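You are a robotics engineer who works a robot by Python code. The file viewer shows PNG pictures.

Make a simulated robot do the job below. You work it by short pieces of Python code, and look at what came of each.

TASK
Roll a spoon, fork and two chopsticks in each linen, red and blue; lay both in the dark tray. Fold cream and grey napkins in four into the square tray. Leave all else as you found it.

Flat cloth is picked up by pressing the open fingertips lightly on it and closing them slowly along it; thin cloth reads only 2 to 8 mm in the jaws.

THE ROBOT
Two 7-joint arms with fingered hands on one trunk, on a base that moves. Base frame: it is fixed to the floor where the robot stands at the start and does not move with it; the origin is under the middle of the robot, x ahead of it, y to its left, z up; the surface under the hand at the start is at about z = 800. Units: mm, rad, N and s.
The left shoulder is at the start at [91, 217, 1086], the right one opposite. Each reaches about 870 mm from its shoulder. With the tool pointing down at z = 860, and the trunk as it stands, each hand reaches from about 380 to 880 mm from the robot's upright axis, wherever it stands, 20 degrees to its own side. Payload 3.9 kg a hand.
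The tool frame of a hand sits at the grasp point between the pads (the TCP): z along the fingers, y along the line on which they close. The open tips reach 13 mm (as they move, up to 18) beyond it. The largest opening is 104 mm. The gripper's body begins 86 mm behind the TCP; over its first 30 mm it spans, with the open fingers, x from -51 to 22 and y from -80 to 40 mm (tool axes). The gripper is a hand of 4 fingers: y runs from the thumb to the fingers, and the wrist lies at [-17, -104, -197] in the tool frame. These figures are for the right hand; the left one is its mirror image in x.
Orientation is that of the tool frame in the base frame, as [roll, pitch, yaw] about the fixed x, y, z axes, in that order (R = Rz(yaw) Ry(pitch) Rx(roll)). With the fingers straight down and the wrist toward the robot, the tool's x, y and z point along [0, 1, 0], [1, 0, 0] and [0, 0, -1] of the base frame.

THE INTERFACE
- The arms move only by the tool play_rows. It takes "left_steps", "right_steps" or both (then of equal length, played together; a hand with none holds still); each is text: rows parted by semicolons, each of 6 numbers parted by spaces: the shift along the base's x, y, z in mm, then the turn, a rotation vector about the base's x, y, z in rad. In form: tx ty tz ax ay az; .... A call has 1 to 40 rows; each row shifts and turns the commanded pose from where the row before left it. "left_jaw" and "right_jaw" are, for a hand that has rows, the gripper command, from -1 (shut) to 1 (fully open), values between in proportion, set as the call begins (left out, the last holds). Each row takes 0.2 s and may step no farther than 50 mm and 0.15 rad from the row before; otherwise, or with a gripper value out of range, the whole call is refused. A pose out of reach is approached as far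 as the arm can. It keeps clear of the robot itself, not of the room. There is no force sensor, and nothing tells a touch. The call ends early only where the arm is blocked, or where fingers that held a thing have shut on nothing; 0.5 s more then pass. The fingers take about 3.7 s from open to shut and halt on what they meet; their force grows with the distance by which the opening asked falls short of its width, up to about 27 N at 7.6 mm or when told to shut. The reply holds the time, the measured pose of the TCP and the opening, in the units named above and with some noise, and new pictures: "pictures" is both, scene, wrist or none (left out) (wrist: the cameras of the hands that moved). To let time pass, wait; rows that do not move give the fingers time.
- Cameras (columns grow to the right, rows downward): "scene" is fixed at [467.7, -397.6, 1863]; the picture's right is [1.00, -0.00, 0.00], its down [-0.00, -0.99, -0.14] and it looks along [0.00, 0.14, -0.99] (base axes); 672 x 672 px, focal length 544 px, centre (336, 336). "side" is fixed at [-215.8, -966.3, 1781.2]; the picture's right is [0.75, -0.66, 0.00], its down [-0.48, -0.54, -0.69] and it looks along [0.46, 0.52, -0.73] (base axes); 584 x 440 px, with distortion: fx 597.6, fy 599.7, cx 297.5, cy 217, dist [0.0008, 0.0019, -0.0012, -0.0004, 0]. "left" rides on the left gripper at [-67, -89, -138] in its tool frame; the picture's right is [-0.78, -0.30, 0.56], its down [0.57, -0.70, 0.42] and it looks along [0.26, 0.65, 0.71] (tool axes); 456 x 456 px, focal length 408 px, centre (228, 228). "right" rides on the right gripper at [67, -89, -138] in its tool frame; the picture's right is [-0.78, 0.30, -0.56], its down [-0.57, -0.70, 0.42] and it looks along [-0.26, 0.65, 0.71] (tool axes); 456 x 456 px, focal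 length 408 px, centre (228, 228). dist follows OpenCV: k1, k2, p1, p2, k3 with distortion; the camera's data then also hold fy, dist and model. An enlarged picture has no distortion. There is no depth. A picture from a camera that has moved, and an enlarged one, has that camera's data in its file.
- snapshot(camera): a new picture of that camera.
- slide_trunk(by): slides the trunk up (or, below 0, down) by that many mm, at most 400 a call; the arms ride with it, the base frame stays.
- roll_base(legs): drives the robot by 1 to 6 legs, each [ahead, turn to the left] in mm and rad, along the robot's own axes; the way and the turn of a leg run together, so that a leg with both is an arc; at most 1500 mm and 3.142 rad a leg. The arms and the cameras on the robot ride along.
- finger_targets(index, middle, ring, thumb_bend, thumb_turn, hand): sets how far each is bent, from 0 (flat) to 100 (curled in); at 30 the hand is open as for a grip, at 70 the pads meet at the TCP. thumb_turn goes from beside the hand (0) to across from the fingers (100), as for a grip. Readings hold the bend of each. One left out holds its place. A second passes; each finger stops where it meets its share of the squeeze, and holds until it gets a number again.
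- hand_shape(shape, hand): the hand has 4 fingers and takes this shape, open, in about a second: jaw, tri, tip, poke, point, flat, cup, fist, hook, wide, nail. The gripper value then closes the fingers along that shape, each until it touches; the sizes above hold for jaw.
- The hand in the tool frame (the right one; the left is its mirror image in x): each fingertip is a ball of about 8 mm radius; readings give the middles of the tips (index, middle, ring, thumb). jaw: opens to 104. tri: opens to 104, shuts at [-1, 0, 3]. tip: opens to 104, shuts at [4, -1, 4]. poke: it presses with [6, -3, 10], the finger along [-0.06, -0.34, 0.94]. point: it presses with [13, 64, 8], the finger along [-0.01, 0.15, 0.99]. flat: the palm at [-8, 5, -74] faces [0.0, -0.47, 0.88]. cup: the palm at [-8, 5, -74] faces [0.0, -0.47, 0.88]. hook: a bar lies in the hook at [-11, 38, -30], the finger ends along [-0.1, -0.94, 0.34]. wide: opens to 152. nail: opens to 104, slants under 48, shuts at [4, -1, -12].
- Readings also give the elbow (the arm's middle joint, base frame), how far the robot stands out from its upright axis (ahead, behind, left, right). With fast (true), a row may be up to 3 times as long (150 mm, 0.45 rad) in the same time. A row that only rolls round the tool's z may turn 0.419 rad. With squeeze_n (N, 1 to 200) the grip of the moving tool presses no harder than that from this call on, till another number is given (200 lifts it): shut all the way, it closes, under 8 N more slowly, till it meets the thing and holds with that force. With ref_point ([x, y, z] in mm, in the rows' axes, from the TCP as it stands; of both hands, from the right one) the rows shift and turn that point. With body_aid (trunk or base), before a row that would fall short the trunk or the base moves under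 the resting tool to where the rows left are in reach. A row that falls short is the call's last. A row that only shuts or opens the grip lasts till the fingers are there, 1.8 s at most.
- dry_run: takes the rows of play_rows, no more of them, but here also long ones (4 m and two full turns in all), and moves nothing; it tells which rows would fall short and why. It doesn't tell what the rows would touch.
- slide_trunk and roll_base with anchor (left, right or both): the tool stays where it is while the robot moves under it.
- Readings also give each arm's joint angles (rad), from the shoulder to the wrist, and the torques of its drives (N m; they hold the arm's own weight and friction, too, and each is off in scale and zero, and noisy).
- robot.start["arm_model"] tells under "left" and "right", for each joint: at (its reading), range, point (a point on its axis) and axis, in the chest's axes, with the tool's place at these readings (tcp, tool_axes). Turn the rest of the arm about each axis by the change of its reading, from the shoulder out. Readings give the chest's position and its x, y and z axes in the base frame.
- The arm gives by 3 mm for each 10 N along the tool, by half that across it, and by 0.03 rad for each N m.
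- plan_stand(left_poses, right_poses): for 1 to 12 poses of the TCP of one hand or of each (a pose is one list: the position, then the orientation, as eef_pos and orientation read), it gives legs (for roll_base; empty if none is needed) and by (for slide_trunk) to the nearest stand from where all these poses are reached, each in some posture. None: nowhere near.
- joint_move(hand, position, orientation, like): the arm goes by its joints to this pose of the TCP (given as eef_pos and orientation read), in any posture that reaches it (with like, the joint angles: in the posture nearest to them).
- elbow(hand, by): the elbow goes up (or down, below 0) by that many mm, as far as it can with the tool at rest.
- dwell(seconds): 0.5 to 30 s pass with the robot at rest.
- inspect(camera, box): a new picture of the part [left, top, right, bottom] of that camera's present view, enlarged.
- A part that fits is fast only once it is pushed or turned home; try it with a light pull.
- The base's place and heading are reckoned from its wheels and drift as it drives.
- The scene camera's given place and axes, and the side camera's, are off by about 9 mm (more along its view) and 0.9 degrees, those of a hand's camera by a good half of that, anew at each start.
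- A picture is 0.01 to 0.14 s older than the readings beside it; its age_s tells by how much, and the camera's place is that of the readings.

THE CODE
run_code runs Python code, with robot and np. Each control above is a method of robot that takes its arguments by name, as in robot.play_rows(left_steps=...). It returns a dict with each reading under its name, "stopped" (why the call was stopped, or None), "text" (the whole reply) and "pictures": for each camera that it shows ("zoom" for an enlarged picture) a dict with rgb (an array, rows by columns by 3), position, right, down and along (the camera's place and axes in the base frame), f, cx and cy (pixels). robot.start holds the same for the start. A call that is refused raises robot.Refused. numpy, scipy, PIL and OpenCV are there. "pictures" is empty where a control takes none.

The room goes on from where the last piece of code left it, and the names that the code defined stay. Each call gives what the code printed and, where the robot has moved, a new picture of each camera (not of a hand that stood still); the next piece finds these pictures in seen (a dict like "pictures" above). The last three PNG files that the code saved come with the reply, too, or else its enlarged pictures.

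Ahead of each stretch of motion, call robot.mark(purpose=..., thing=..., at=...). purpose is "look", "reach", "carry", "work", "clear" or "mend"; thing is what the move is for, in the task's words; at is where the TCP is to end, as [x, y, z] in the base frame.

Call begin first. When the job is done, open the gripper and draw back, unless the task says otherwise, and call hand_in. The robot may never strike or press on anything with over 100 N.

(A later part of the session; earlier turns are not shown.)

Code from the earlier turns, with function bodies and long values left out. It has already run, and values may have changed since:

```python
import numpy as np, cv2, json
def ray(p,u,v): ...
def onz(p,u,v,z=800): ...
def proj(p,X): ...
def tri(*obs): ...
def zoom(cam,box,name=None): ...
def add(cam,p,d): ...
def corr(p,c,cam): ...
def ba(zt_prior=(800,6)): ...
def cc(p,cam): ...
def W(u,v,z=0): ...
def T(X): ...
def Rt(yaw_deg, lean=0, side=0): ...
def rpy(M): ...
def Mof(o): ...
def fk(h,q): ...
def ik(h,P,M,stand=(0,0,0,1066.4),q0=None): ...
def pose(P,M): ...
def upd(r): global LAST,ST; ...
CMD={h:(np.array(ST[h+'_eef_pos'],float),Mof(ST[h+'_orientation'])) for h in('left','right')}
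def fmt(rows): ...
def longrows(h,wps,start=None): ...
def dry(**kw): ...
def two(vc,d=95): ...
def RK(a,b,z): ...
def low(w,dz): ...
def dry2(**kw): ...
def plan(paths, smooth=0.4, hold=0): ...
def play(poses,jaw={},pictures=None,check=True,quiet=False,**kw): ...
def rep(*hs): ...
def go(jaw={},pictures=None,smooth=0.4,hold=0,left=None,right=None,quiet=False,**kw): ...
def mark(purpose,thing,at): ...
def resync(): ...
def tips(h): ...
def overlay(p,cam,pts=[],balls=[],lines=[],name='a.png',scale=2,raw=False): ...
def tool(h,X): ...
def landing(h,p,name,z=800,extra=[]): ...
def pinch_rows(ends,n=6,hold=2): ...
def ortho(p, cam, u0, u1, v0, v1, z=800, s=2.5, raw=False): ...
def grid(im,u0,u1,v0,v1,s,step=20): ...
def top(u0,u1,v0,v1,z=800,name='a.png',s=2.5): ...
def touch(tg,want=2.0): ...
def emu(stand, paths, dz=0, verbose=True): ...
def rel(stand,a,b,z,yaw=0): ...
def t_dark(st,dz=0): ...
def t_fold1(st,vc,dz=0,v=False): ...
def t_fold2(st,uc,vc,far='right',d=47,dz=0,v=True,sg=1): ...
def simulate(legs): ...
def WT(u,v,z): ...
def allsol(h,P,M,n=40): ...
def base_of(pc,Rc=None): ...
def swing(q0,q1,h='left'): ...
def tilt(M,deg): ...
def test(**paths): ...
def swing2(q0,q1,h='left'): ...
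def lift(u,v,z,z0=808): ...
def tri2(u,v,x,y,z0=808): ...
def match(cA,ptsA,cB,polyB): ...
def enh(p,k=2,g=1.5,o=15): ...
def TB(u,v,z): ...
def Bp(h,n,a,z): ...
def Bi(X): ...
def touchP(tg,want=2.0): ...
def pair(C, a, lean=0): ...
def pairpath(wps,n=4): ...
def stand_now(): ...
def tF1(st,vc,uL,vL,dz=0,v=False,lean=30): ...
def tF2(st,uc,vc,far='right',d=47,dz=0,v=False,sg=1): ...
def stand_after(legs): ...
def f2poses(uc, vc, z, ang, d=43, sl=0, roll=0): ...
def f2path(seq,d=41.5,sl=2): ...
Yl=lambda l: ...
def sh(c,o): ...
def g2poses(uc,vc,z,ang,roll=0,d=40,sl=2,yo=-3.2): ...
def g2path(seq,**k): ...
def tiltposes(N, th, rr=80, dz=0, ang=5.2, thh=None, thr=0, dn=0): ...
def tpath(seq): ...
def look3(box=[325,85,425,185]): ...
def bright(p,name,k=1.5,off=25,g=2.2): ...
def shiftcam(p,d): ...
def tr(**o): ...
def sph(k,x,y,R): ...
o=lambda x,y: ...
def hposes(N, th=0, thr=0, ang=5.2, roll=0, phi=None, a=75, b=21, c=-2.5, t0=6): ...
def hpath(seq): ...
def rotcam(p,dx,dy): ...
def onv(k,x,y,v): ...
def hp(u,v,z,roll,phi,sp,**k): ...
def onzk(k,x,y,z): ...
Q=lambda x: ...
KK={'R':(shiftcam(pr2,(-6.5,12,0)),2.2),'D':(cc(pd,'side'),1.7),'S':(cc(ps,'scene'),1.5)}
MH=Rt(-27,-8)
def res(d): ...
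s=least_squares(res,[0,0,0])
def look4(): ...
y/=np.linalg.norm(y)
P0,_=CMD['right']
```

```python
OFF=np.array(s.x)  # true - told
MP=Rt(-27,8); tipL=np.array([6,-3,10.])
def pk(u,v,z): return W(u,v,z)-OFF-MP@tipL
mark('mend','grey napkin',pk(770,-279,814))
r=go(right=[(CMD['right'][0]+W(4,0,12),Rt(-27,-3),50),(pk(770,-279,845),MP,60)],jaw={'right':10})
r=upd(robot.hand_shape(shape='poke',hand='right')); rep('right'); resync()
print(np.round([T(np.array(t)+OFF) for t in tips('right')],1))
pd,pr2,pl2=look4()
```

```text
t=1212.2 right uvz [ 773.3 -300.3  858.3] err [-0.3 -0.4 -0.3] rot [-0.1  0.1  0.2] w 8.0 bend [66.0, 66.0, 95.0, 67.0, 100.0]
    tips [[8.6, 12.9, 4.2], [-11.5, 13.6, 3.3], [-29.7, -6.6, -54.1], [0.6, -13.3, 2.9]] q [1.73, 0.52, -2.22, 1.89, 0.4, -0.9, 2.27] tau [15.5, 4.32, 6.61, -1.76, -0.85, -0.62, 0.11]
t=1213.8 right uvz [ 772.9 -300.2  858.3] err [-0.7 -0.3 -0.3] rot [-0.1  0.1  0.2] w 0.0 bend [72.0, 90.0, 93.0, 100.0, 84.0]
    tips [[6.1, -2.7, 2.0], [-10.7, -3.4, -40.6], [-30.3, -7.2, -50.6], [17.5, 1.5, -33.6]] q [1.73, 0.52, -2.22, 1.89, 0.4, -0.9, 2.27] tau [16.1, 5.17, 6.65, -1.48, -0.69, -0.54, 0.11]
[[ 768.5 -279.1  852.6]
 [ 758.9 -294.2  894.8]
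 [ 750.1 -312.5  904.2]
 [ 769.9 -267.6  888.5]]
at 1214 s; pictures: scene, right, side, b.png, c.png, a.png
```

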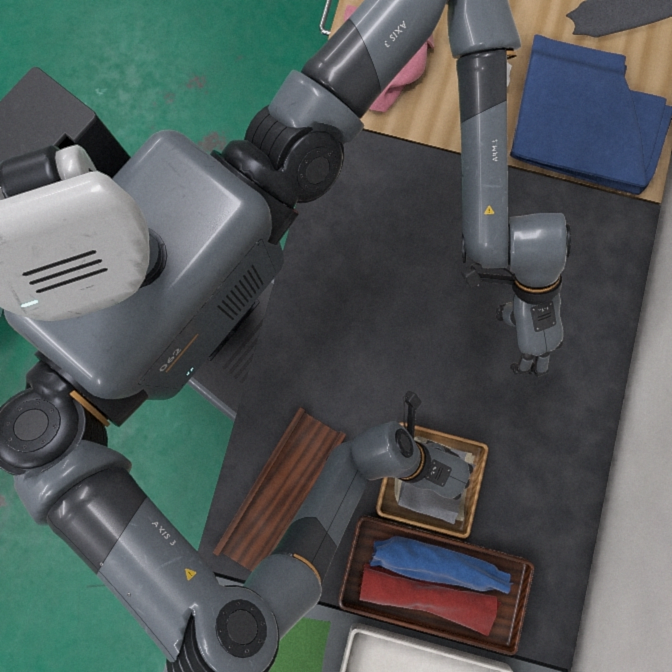

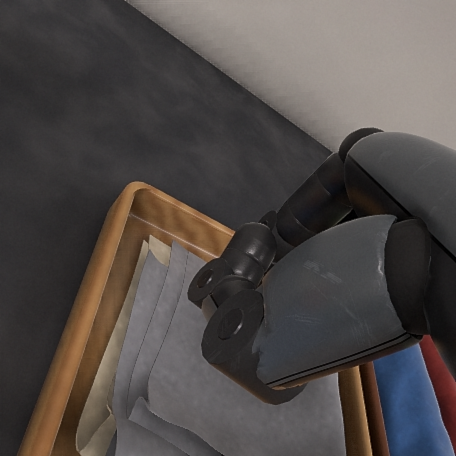

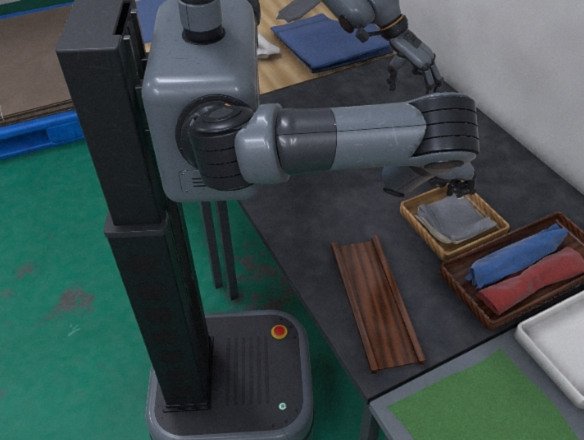

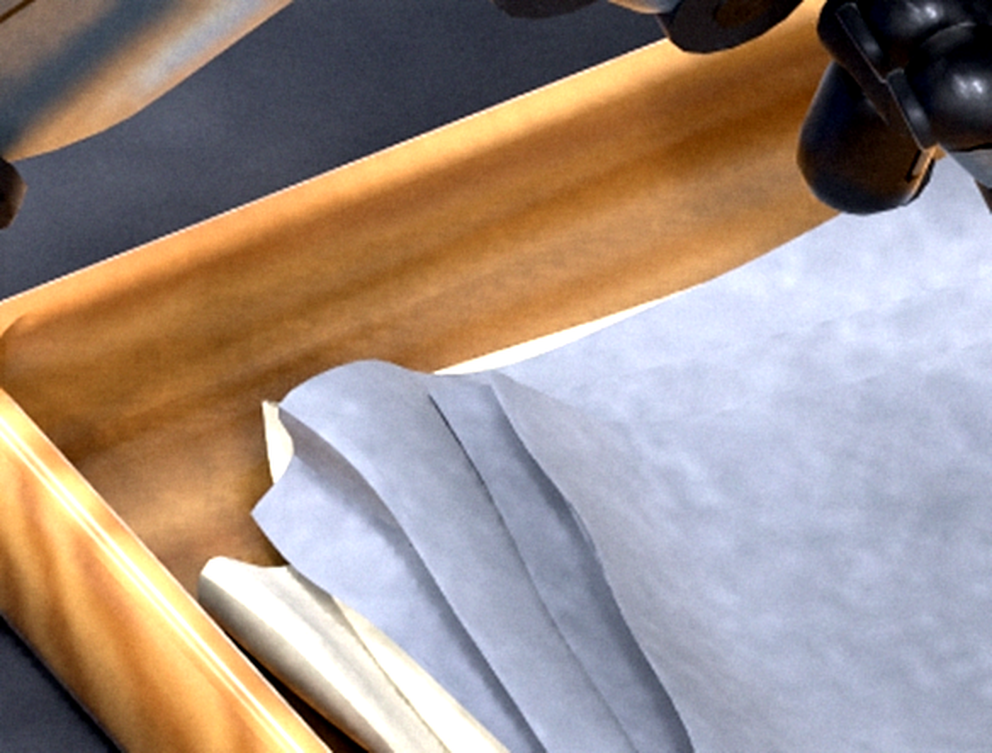

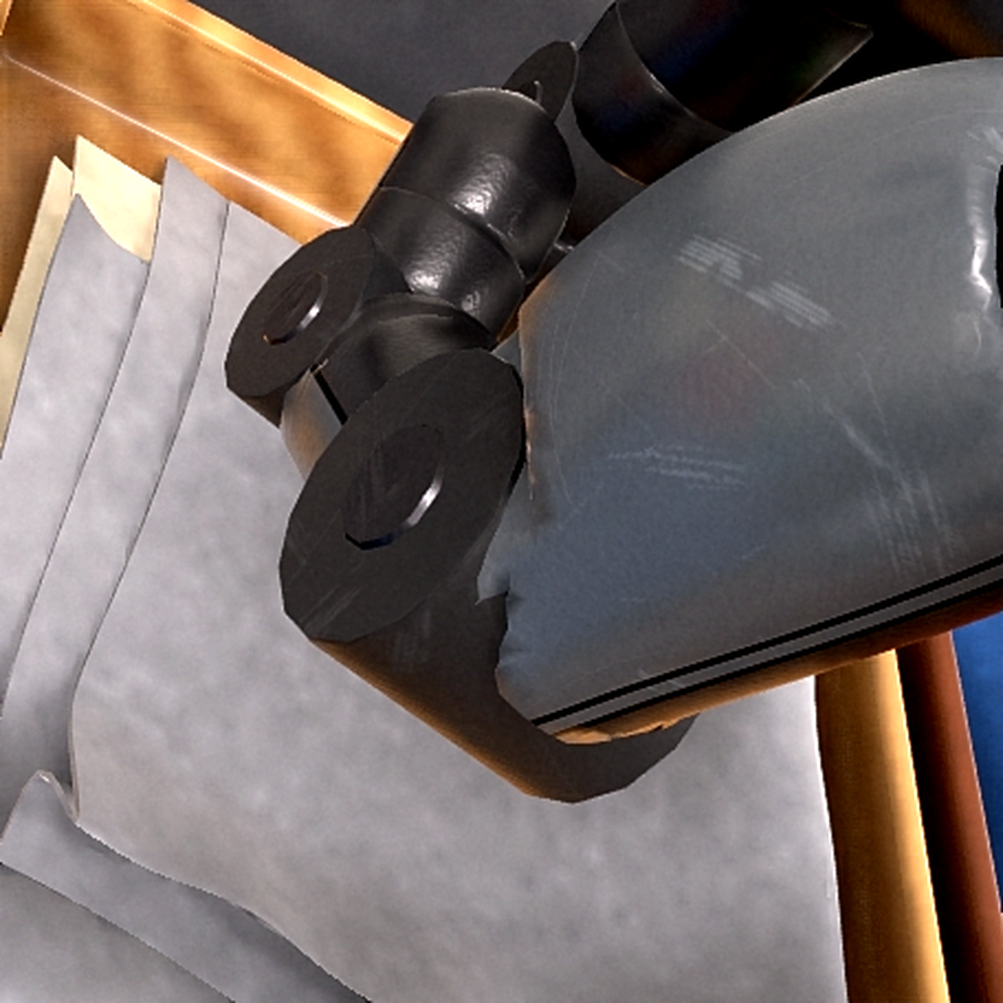

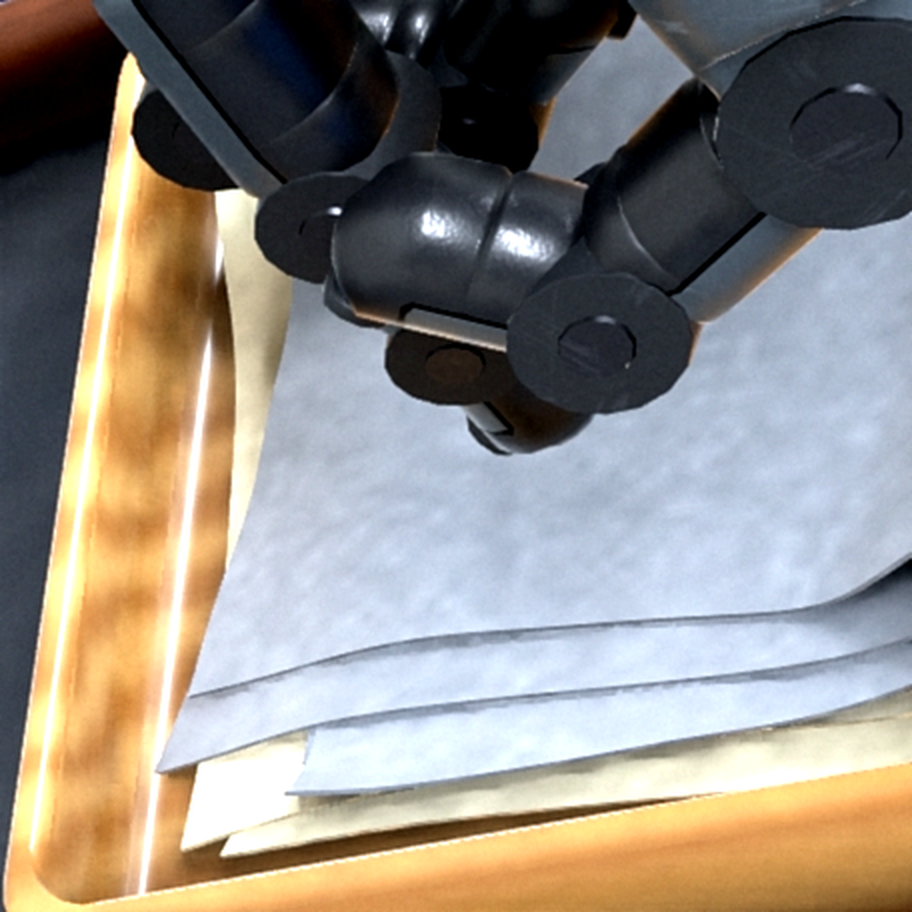

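```python
MP=Rt(-27,17); cL=np.array([6.1,-2.7,2.0])
def pk(u,v,z): return W(u,v,z+8)-OFF-MP@cL
path=[(pk(771,-279,822),MP,50),(pk(771,-279,813.5),MP,15),(pk(771,-279,813.5),MP,-0.3),(pk(763,-274.7,813.5),MP,12)]
if test(right=path):
    mark('work','grey napkin',pk(754,-270,813.5))
    r=go(right=path,smooth=0.2)
    pd,pr2,pl2=look4()
```

```text
13 every row is in reach
t=1216.6 right uvz [ 766.7 -295.3  827.1] err [-0.3  0.5 -0.4] rot [0.1 0.1 0. ] w 0.0 bend [71.0, 93.0, 95.0, 100.0, 100.0]
    tips [[6.5, 0.3, 3.4], [-11.6, -2.9, -46.2], [-30.1, -7.6, -53.0], [8.2, -3.1, -40.8]] q [1.55, 0.49, -2.2, 1.84, 0.13, -1.08, 2.36] tau [15.2, 3.65, 6.47, -0.07, -0.83, -0.76, 0.12]
at 1217 s; pictures: scene, right, side, b.png, c.png, a.png
```

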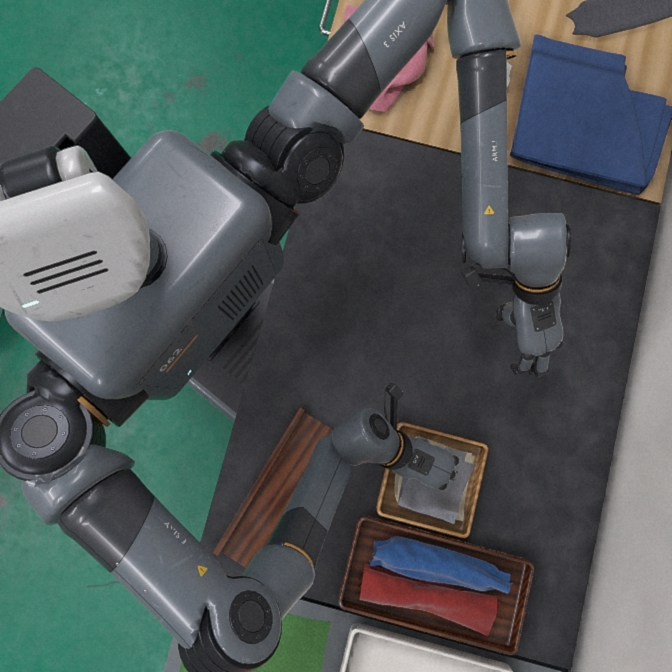

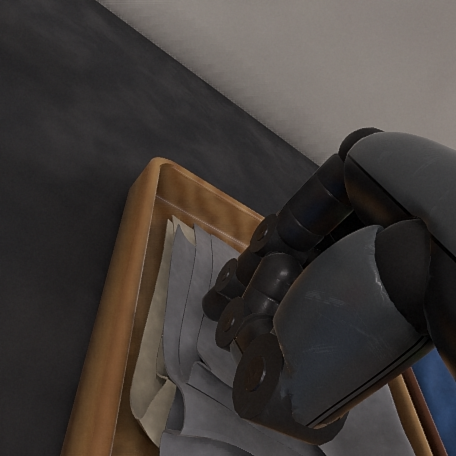

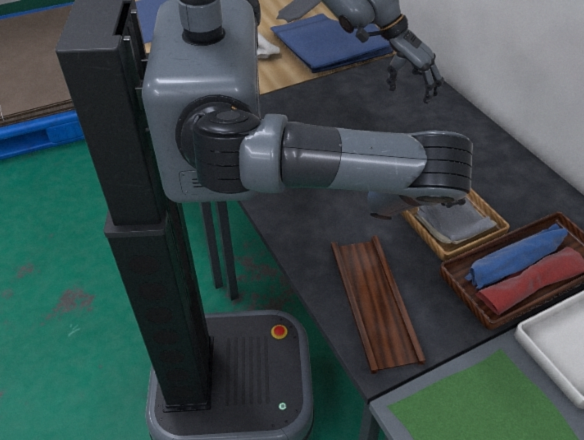

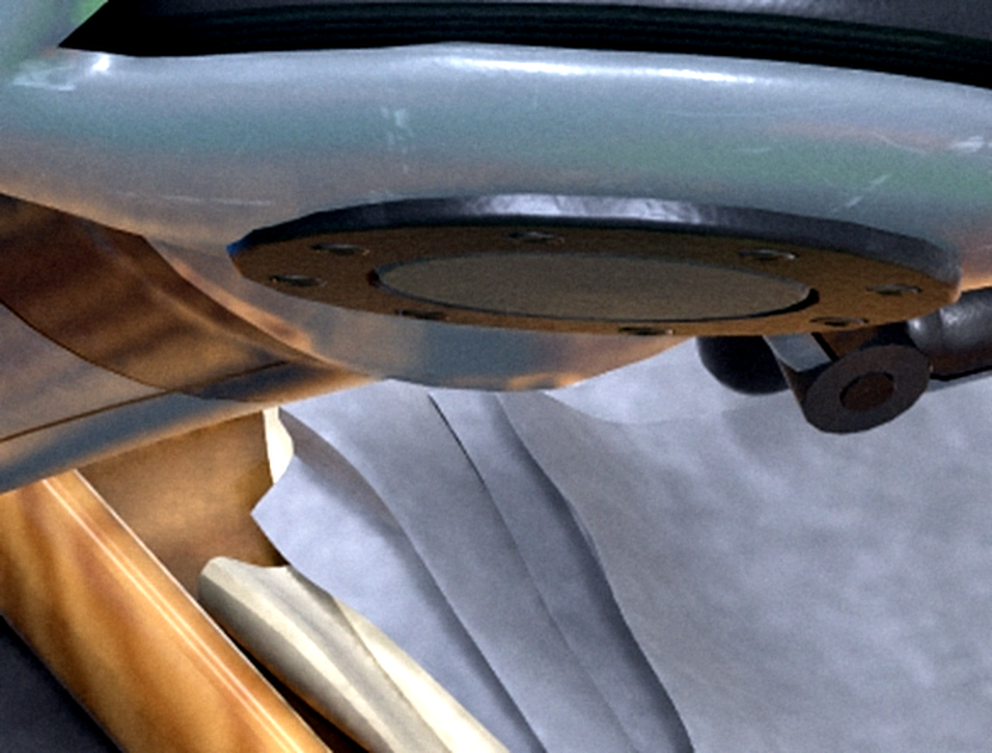

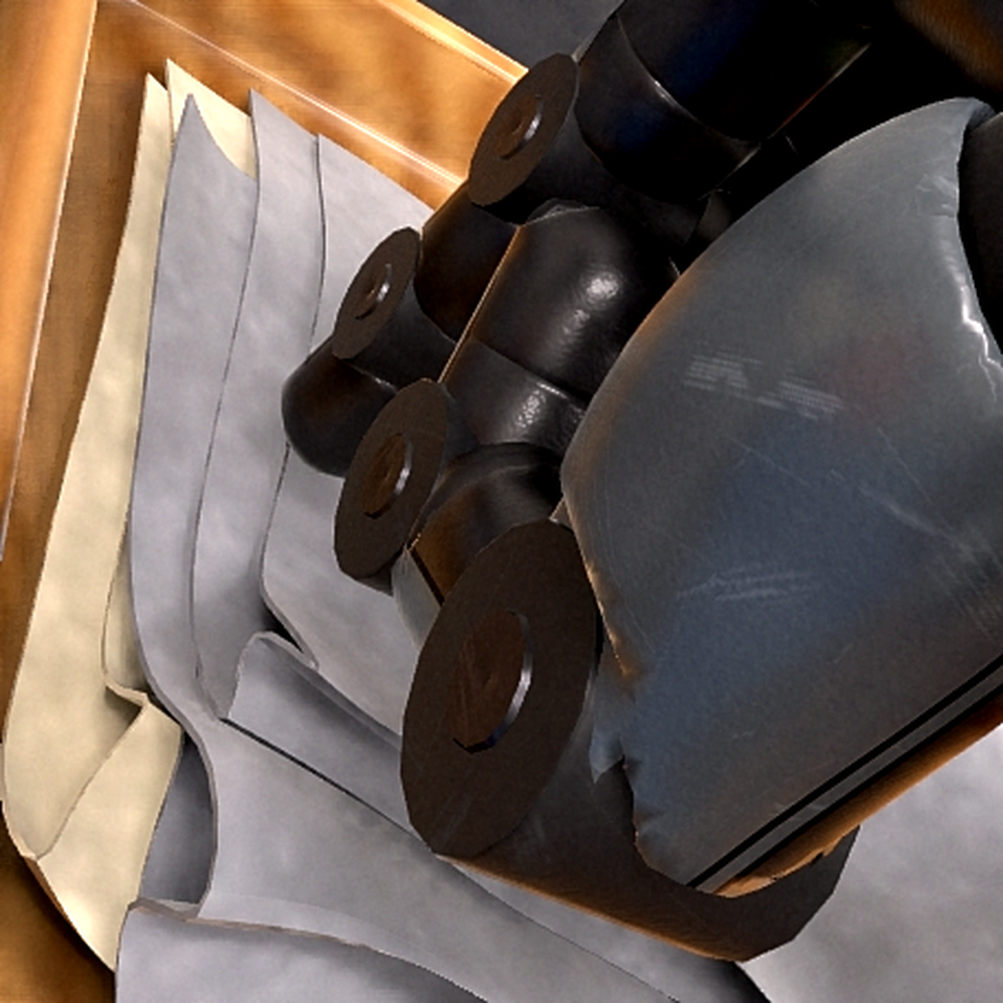

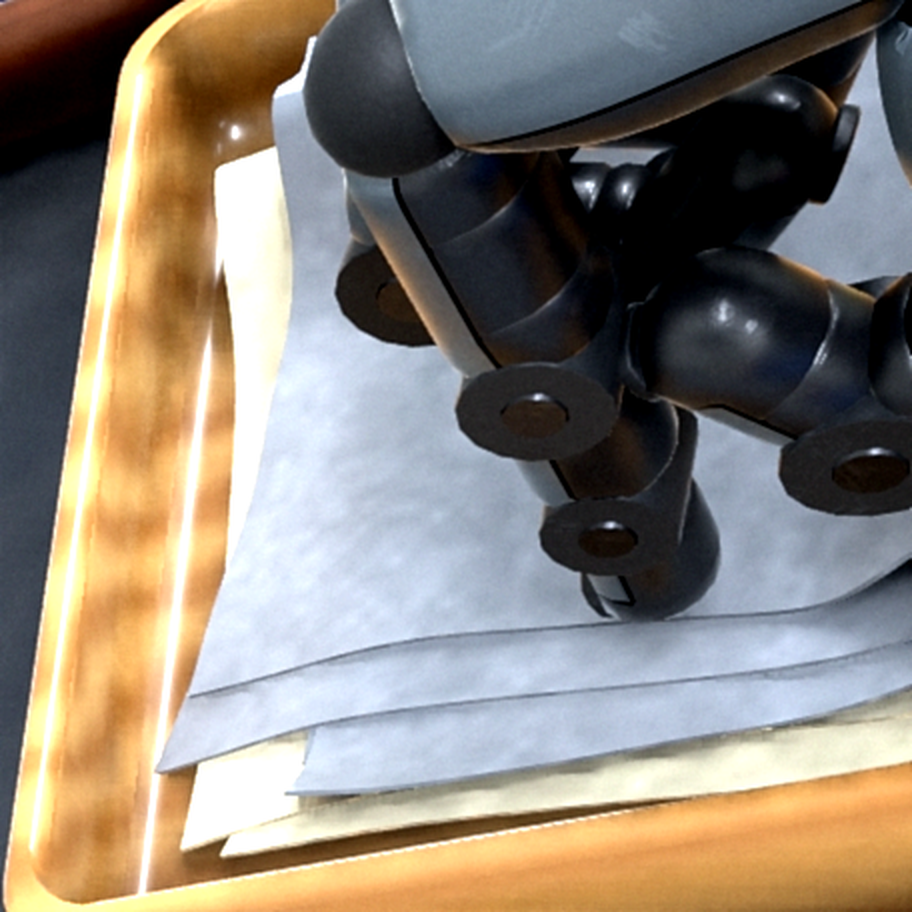

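```python
CD=cc(pd,'side'); tI=np.array(tips('right')[0])
ps=zoom('scene',[445,440,495,490]); bright(ps,'a.png',1.5,30,2.2); CS=cc(ps,'scene')
print('told tip',np.round(T(tI),1))
x,y=proj(CD,tI+OFF)*1.7; print('side proj of tip',x,y)
# right wrist cam rays to corners vs. their plan position
q=dict(pr2); q['position']=np.array(pr2['position'])+OFF; KK['R']=(q,2.2); KK['S']=(CS,1.5)
KK['L']=(rotcam(shiftcam(pl2,(-0.5,7,0)),-1.3*3.35,13*3.35),2.0); KK['D']=(CD,1.7)
for n,a_,b_ in(('cream1',(150,73),(222,855)),('cream2',(168,60),(183,849)),('B-',(192,95),(287,793)),('B+in',(250,90),(156,771)),('B+out',(318,134),(190,697))):
    print(n,tr(R=a_,L=b_))
print('tip',tr(L=(668,565),D=(748,347)),tr(L=(668,565),R=(335,420)))
```

```text
told tip [ 769.2 -289.2  823.9]
side proj of tip 731.6006188454331 337.8016215068715
cream1 (array([ 817.9, -255.6,  813.1]), [4.2, 4.2])
cream2 (array([ 824.2, -258.7,  811.9]), [4.3, 4.3])
B- (array([ 806.8, -257.5,  821.3]), [4.2, 4.2])
B+in (array([ 830.3, -273.9,  810.3]), [4.8, 4.8])
B+out (array([ 826.2, -284.5,  812.1]), [4.6, 4.6])
tip (array([ 761.4, -281.8,  827.6]), [0.1, 0.1]) (array([ 759.9, -275.1,  827.9]), [4.7, 4.7])
at 1217 s; pictures: a.png
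```

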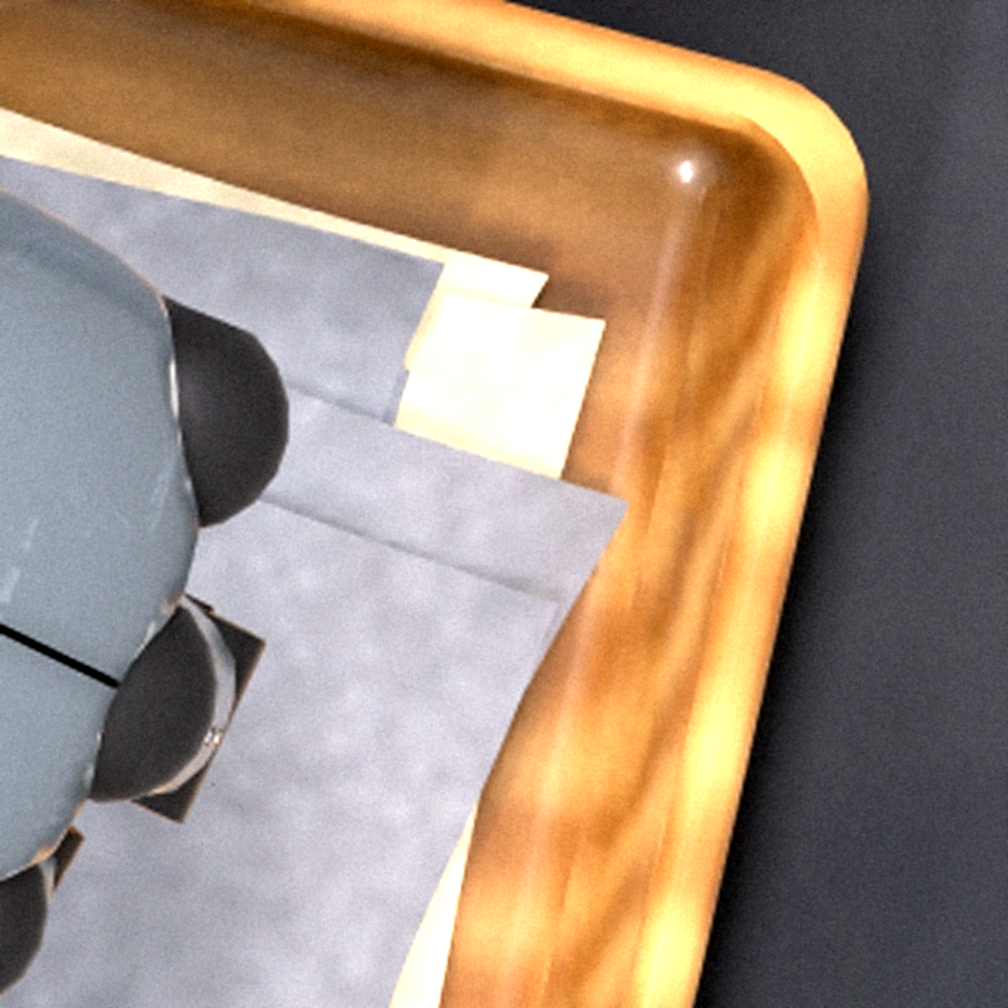

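```python
P0=CMD['right'][0]; Ps=P0+W(4,-2.5,-6.7); dS=W(-0.9,0.43)
path=[(P0+W(4,-2.5,-3),MP,20),(Ps,MP,12),(Ps,MP,-0.3),(Ps+8*dS,MP,12)]
r=go(right=path,smooth=0.2)
pd,pr2,pl2=look4()
```

```text
t=1218.8 right uvz [ 763.9 -295.1  820.9] err [ 0.1 -0.2  0.1] rot [ 0.1 -0.   0. ] w 0.0 bend [71.0, 93.0, 95.0, 100.0, 100.0]
    tips [[6.5, 0.3, 3.4], [-11.6, -2.9, -46.2], [-30.1, -7.6, -53.0], [6.7, -3.1, -40.1]] q [1.54, 0.48, -2.21, 1.83, 0.12, -1.09, 2.37] tau [14.89, 3.71, 6.17, 0.08, -0.77, -0.69, 0.11]
at 1219 s; pictures: scene, right, side, b.png, c.png, a.png
```

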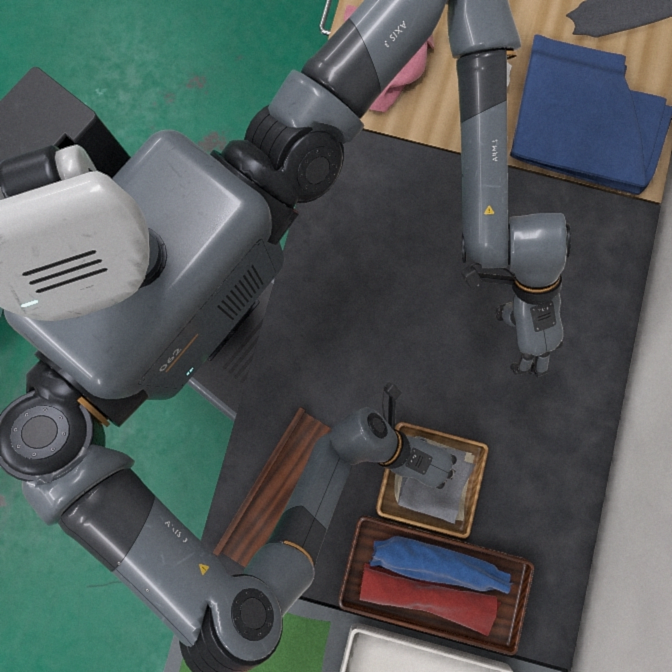

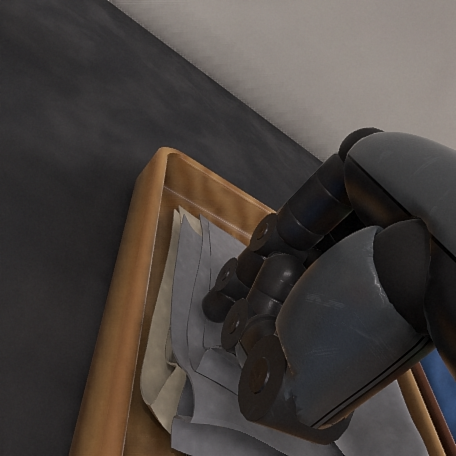

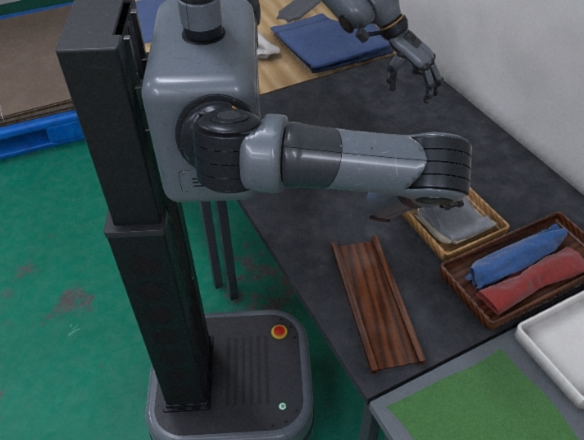

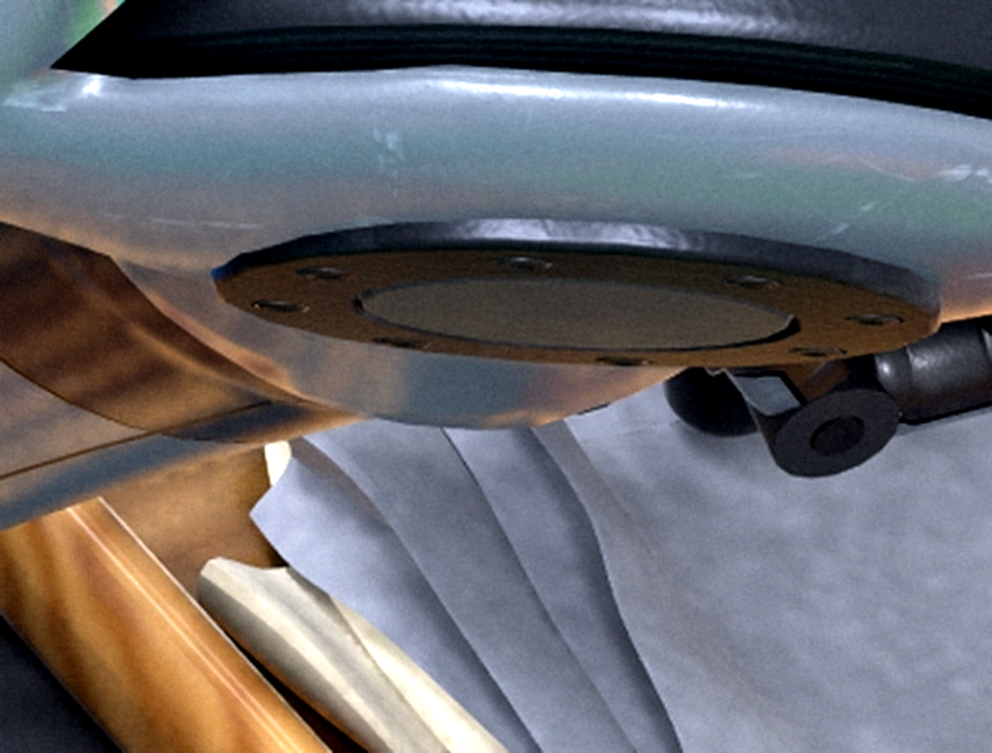

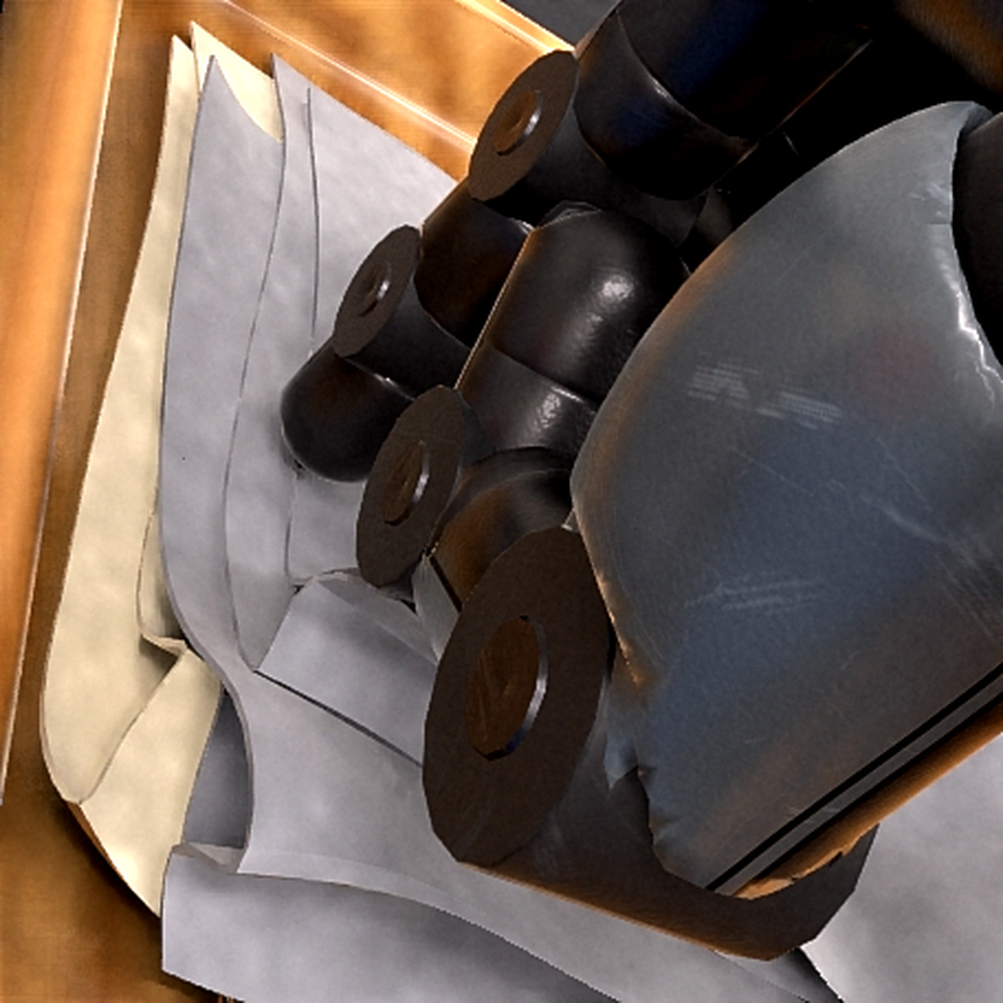

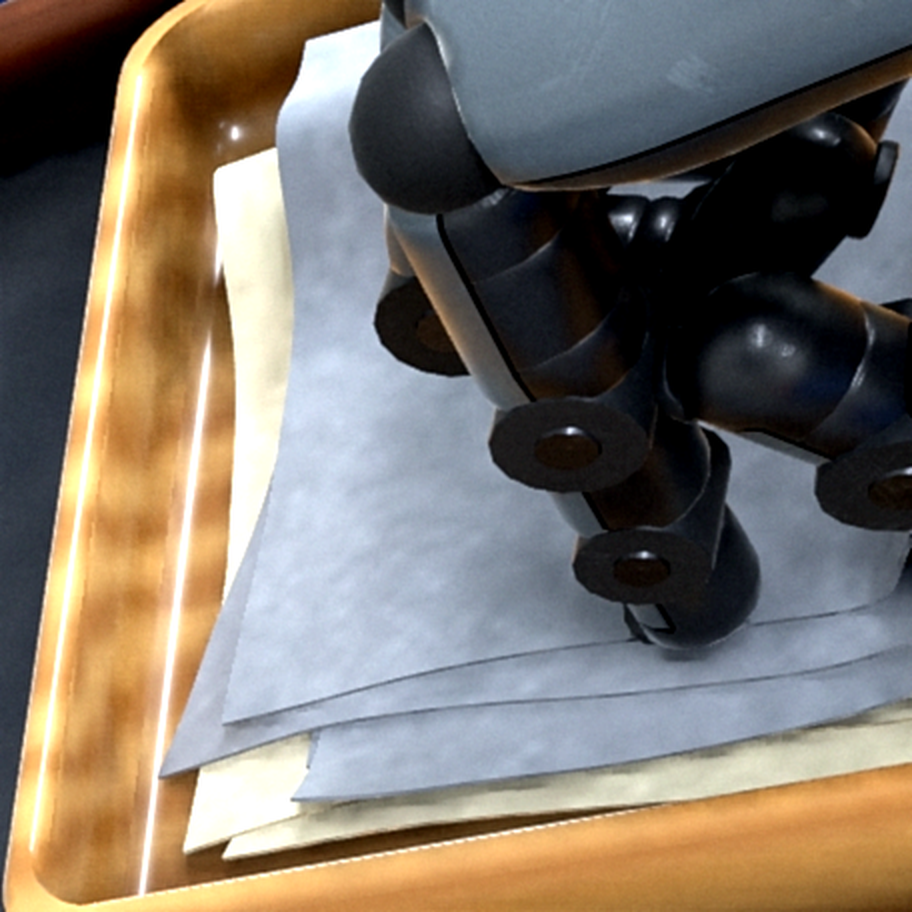

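```python
P0=CMD['right'][0]; Ps=P0+W(18,0.8,-0.4); dS=W(-0.857,0.514)
path=[(P0+W(1,0,5),MP,25),(Ps+W(-1,0,5),MP,40),(Ps,MP,12),(Ps,MP,-0.3),(Ps+8*dS,MP,12)]
r=go(right=path,smooth=0.2)
pd,pr2,pl2=look4()
```

```text
t=1221.5 right uvz [ 775.3 -289.2  820.6] err [0.4 0.7 0.2] rot [ 0.1 -0.   0. ] w 0.0 bend [71.0, 93.0, 95.0, 100.0, 100.0]
    tips [[6.5, 0.3, 3.4], [-11.6, -2.9, -46.2], [-30.1, -7.6, -53.0], [6.7, -3.1, -40.1]] q [1.53, 0.45, -2.2, 1.78, 0.14, -1.07, 2.36] tau [14.93, 3.57, 6.54, -0.36, -0.77, -0.51, 0.08]
at 1221 s; pictures: scene, right, side, b.png, c.png, a.png
```

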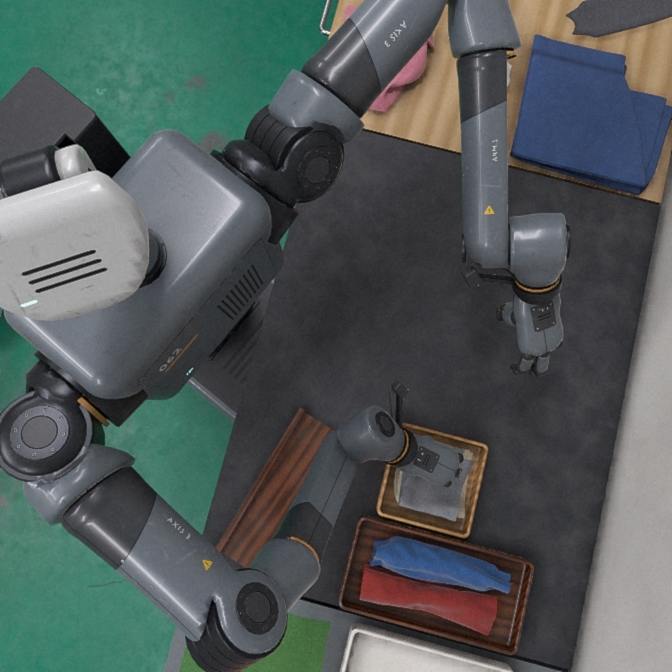

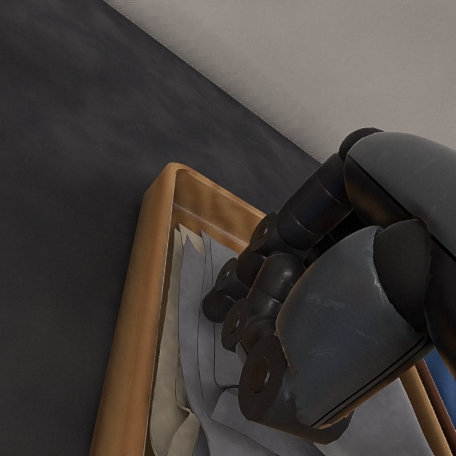

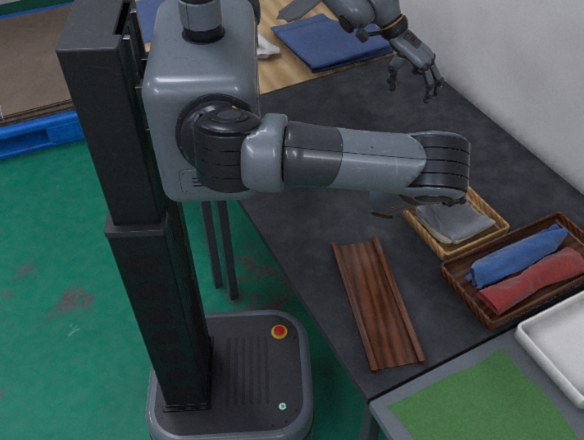

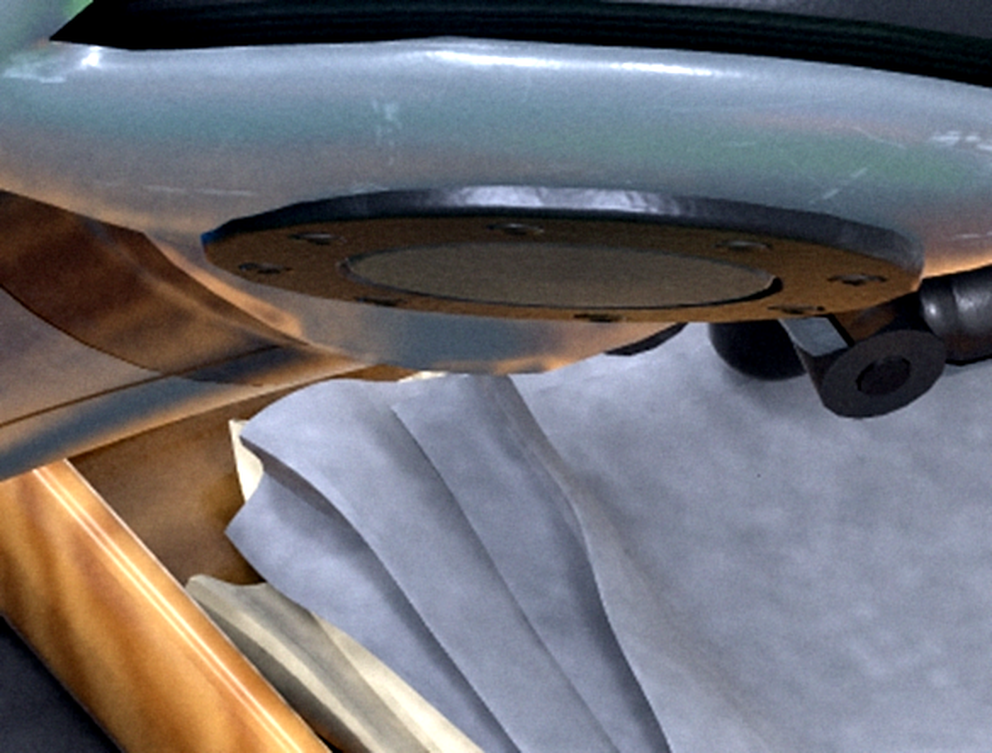

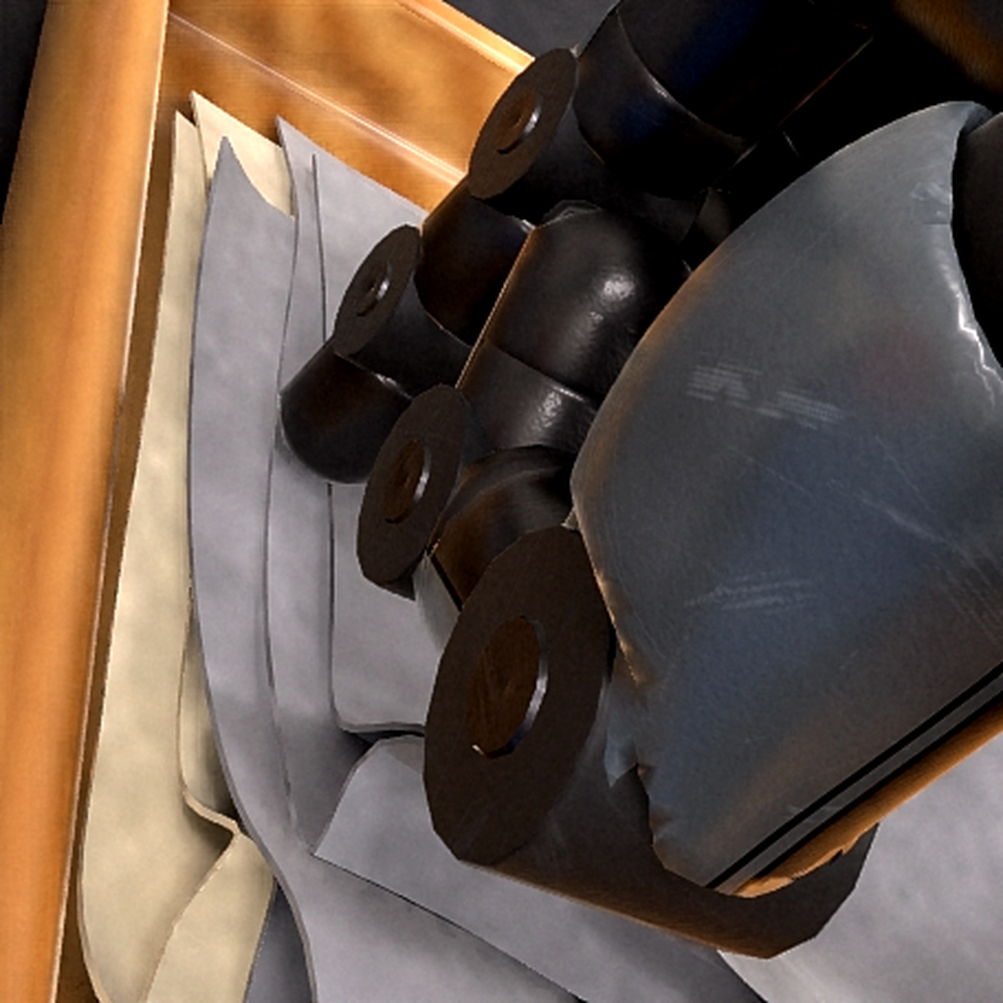

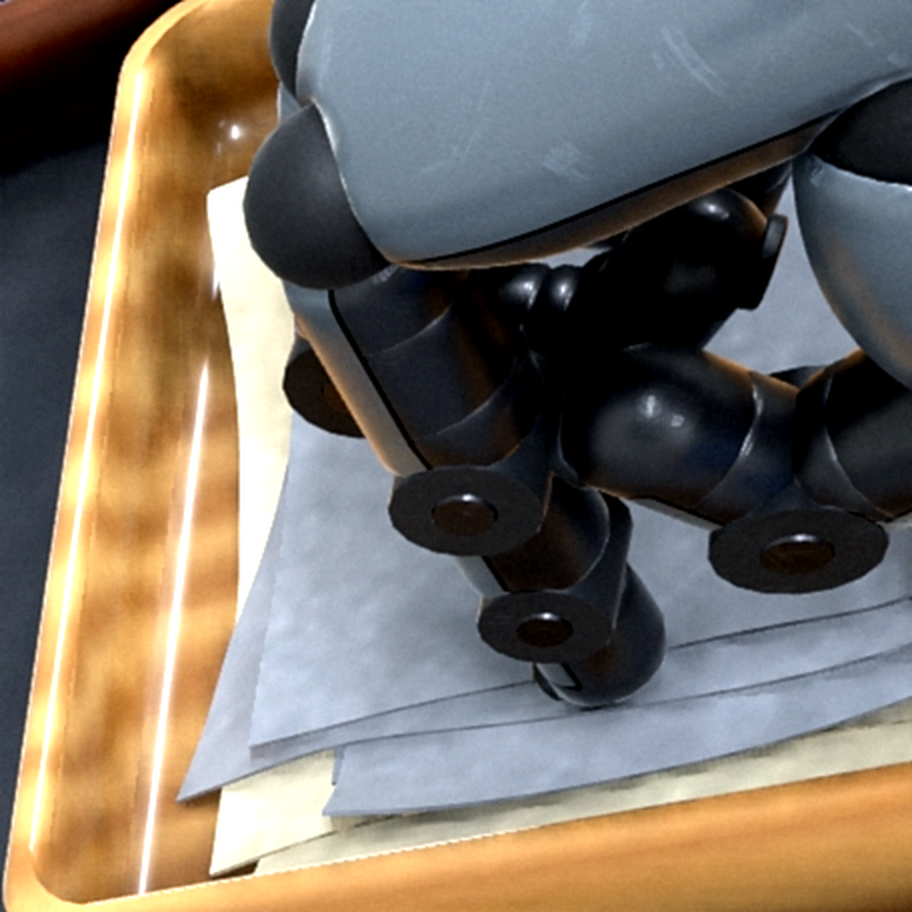

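```python
P0=CMD['right'][0]; Ps=P0+W(0,0,0.9)
path=[(Ps,MP,-0.4),(Ps,MP,-0.2),(Ps+4.5*dS,MP,10)]
r=go(right=path,smooth=0.2)
pd,pr2,pl2=look4()
```

```text
t=1223.1 right uvz [ 771.9 -287.4  821.2] err [ 0.8  0.2 -0.1] rot [ 0.1 -0.   0. ] w 0.0 bend [71.0, 93.0, 95.0, 100.0, 100.0]
    tips [[6.5, 0.3, 3.4], [-11.6, -2.9, -46.2], [-30.1, -7.6, -53.0], [7.3, -4.5, -39.2]] q [1.53, 0.45, -2.19, 1.8, 0.14, -1.08, 2.36] tau [14.82, 2.98, 7.06, -0.16, -0.73, -0.75, 0.13]
at 1223 s; pictures: scene, side, b.png, c.png, a.png
```

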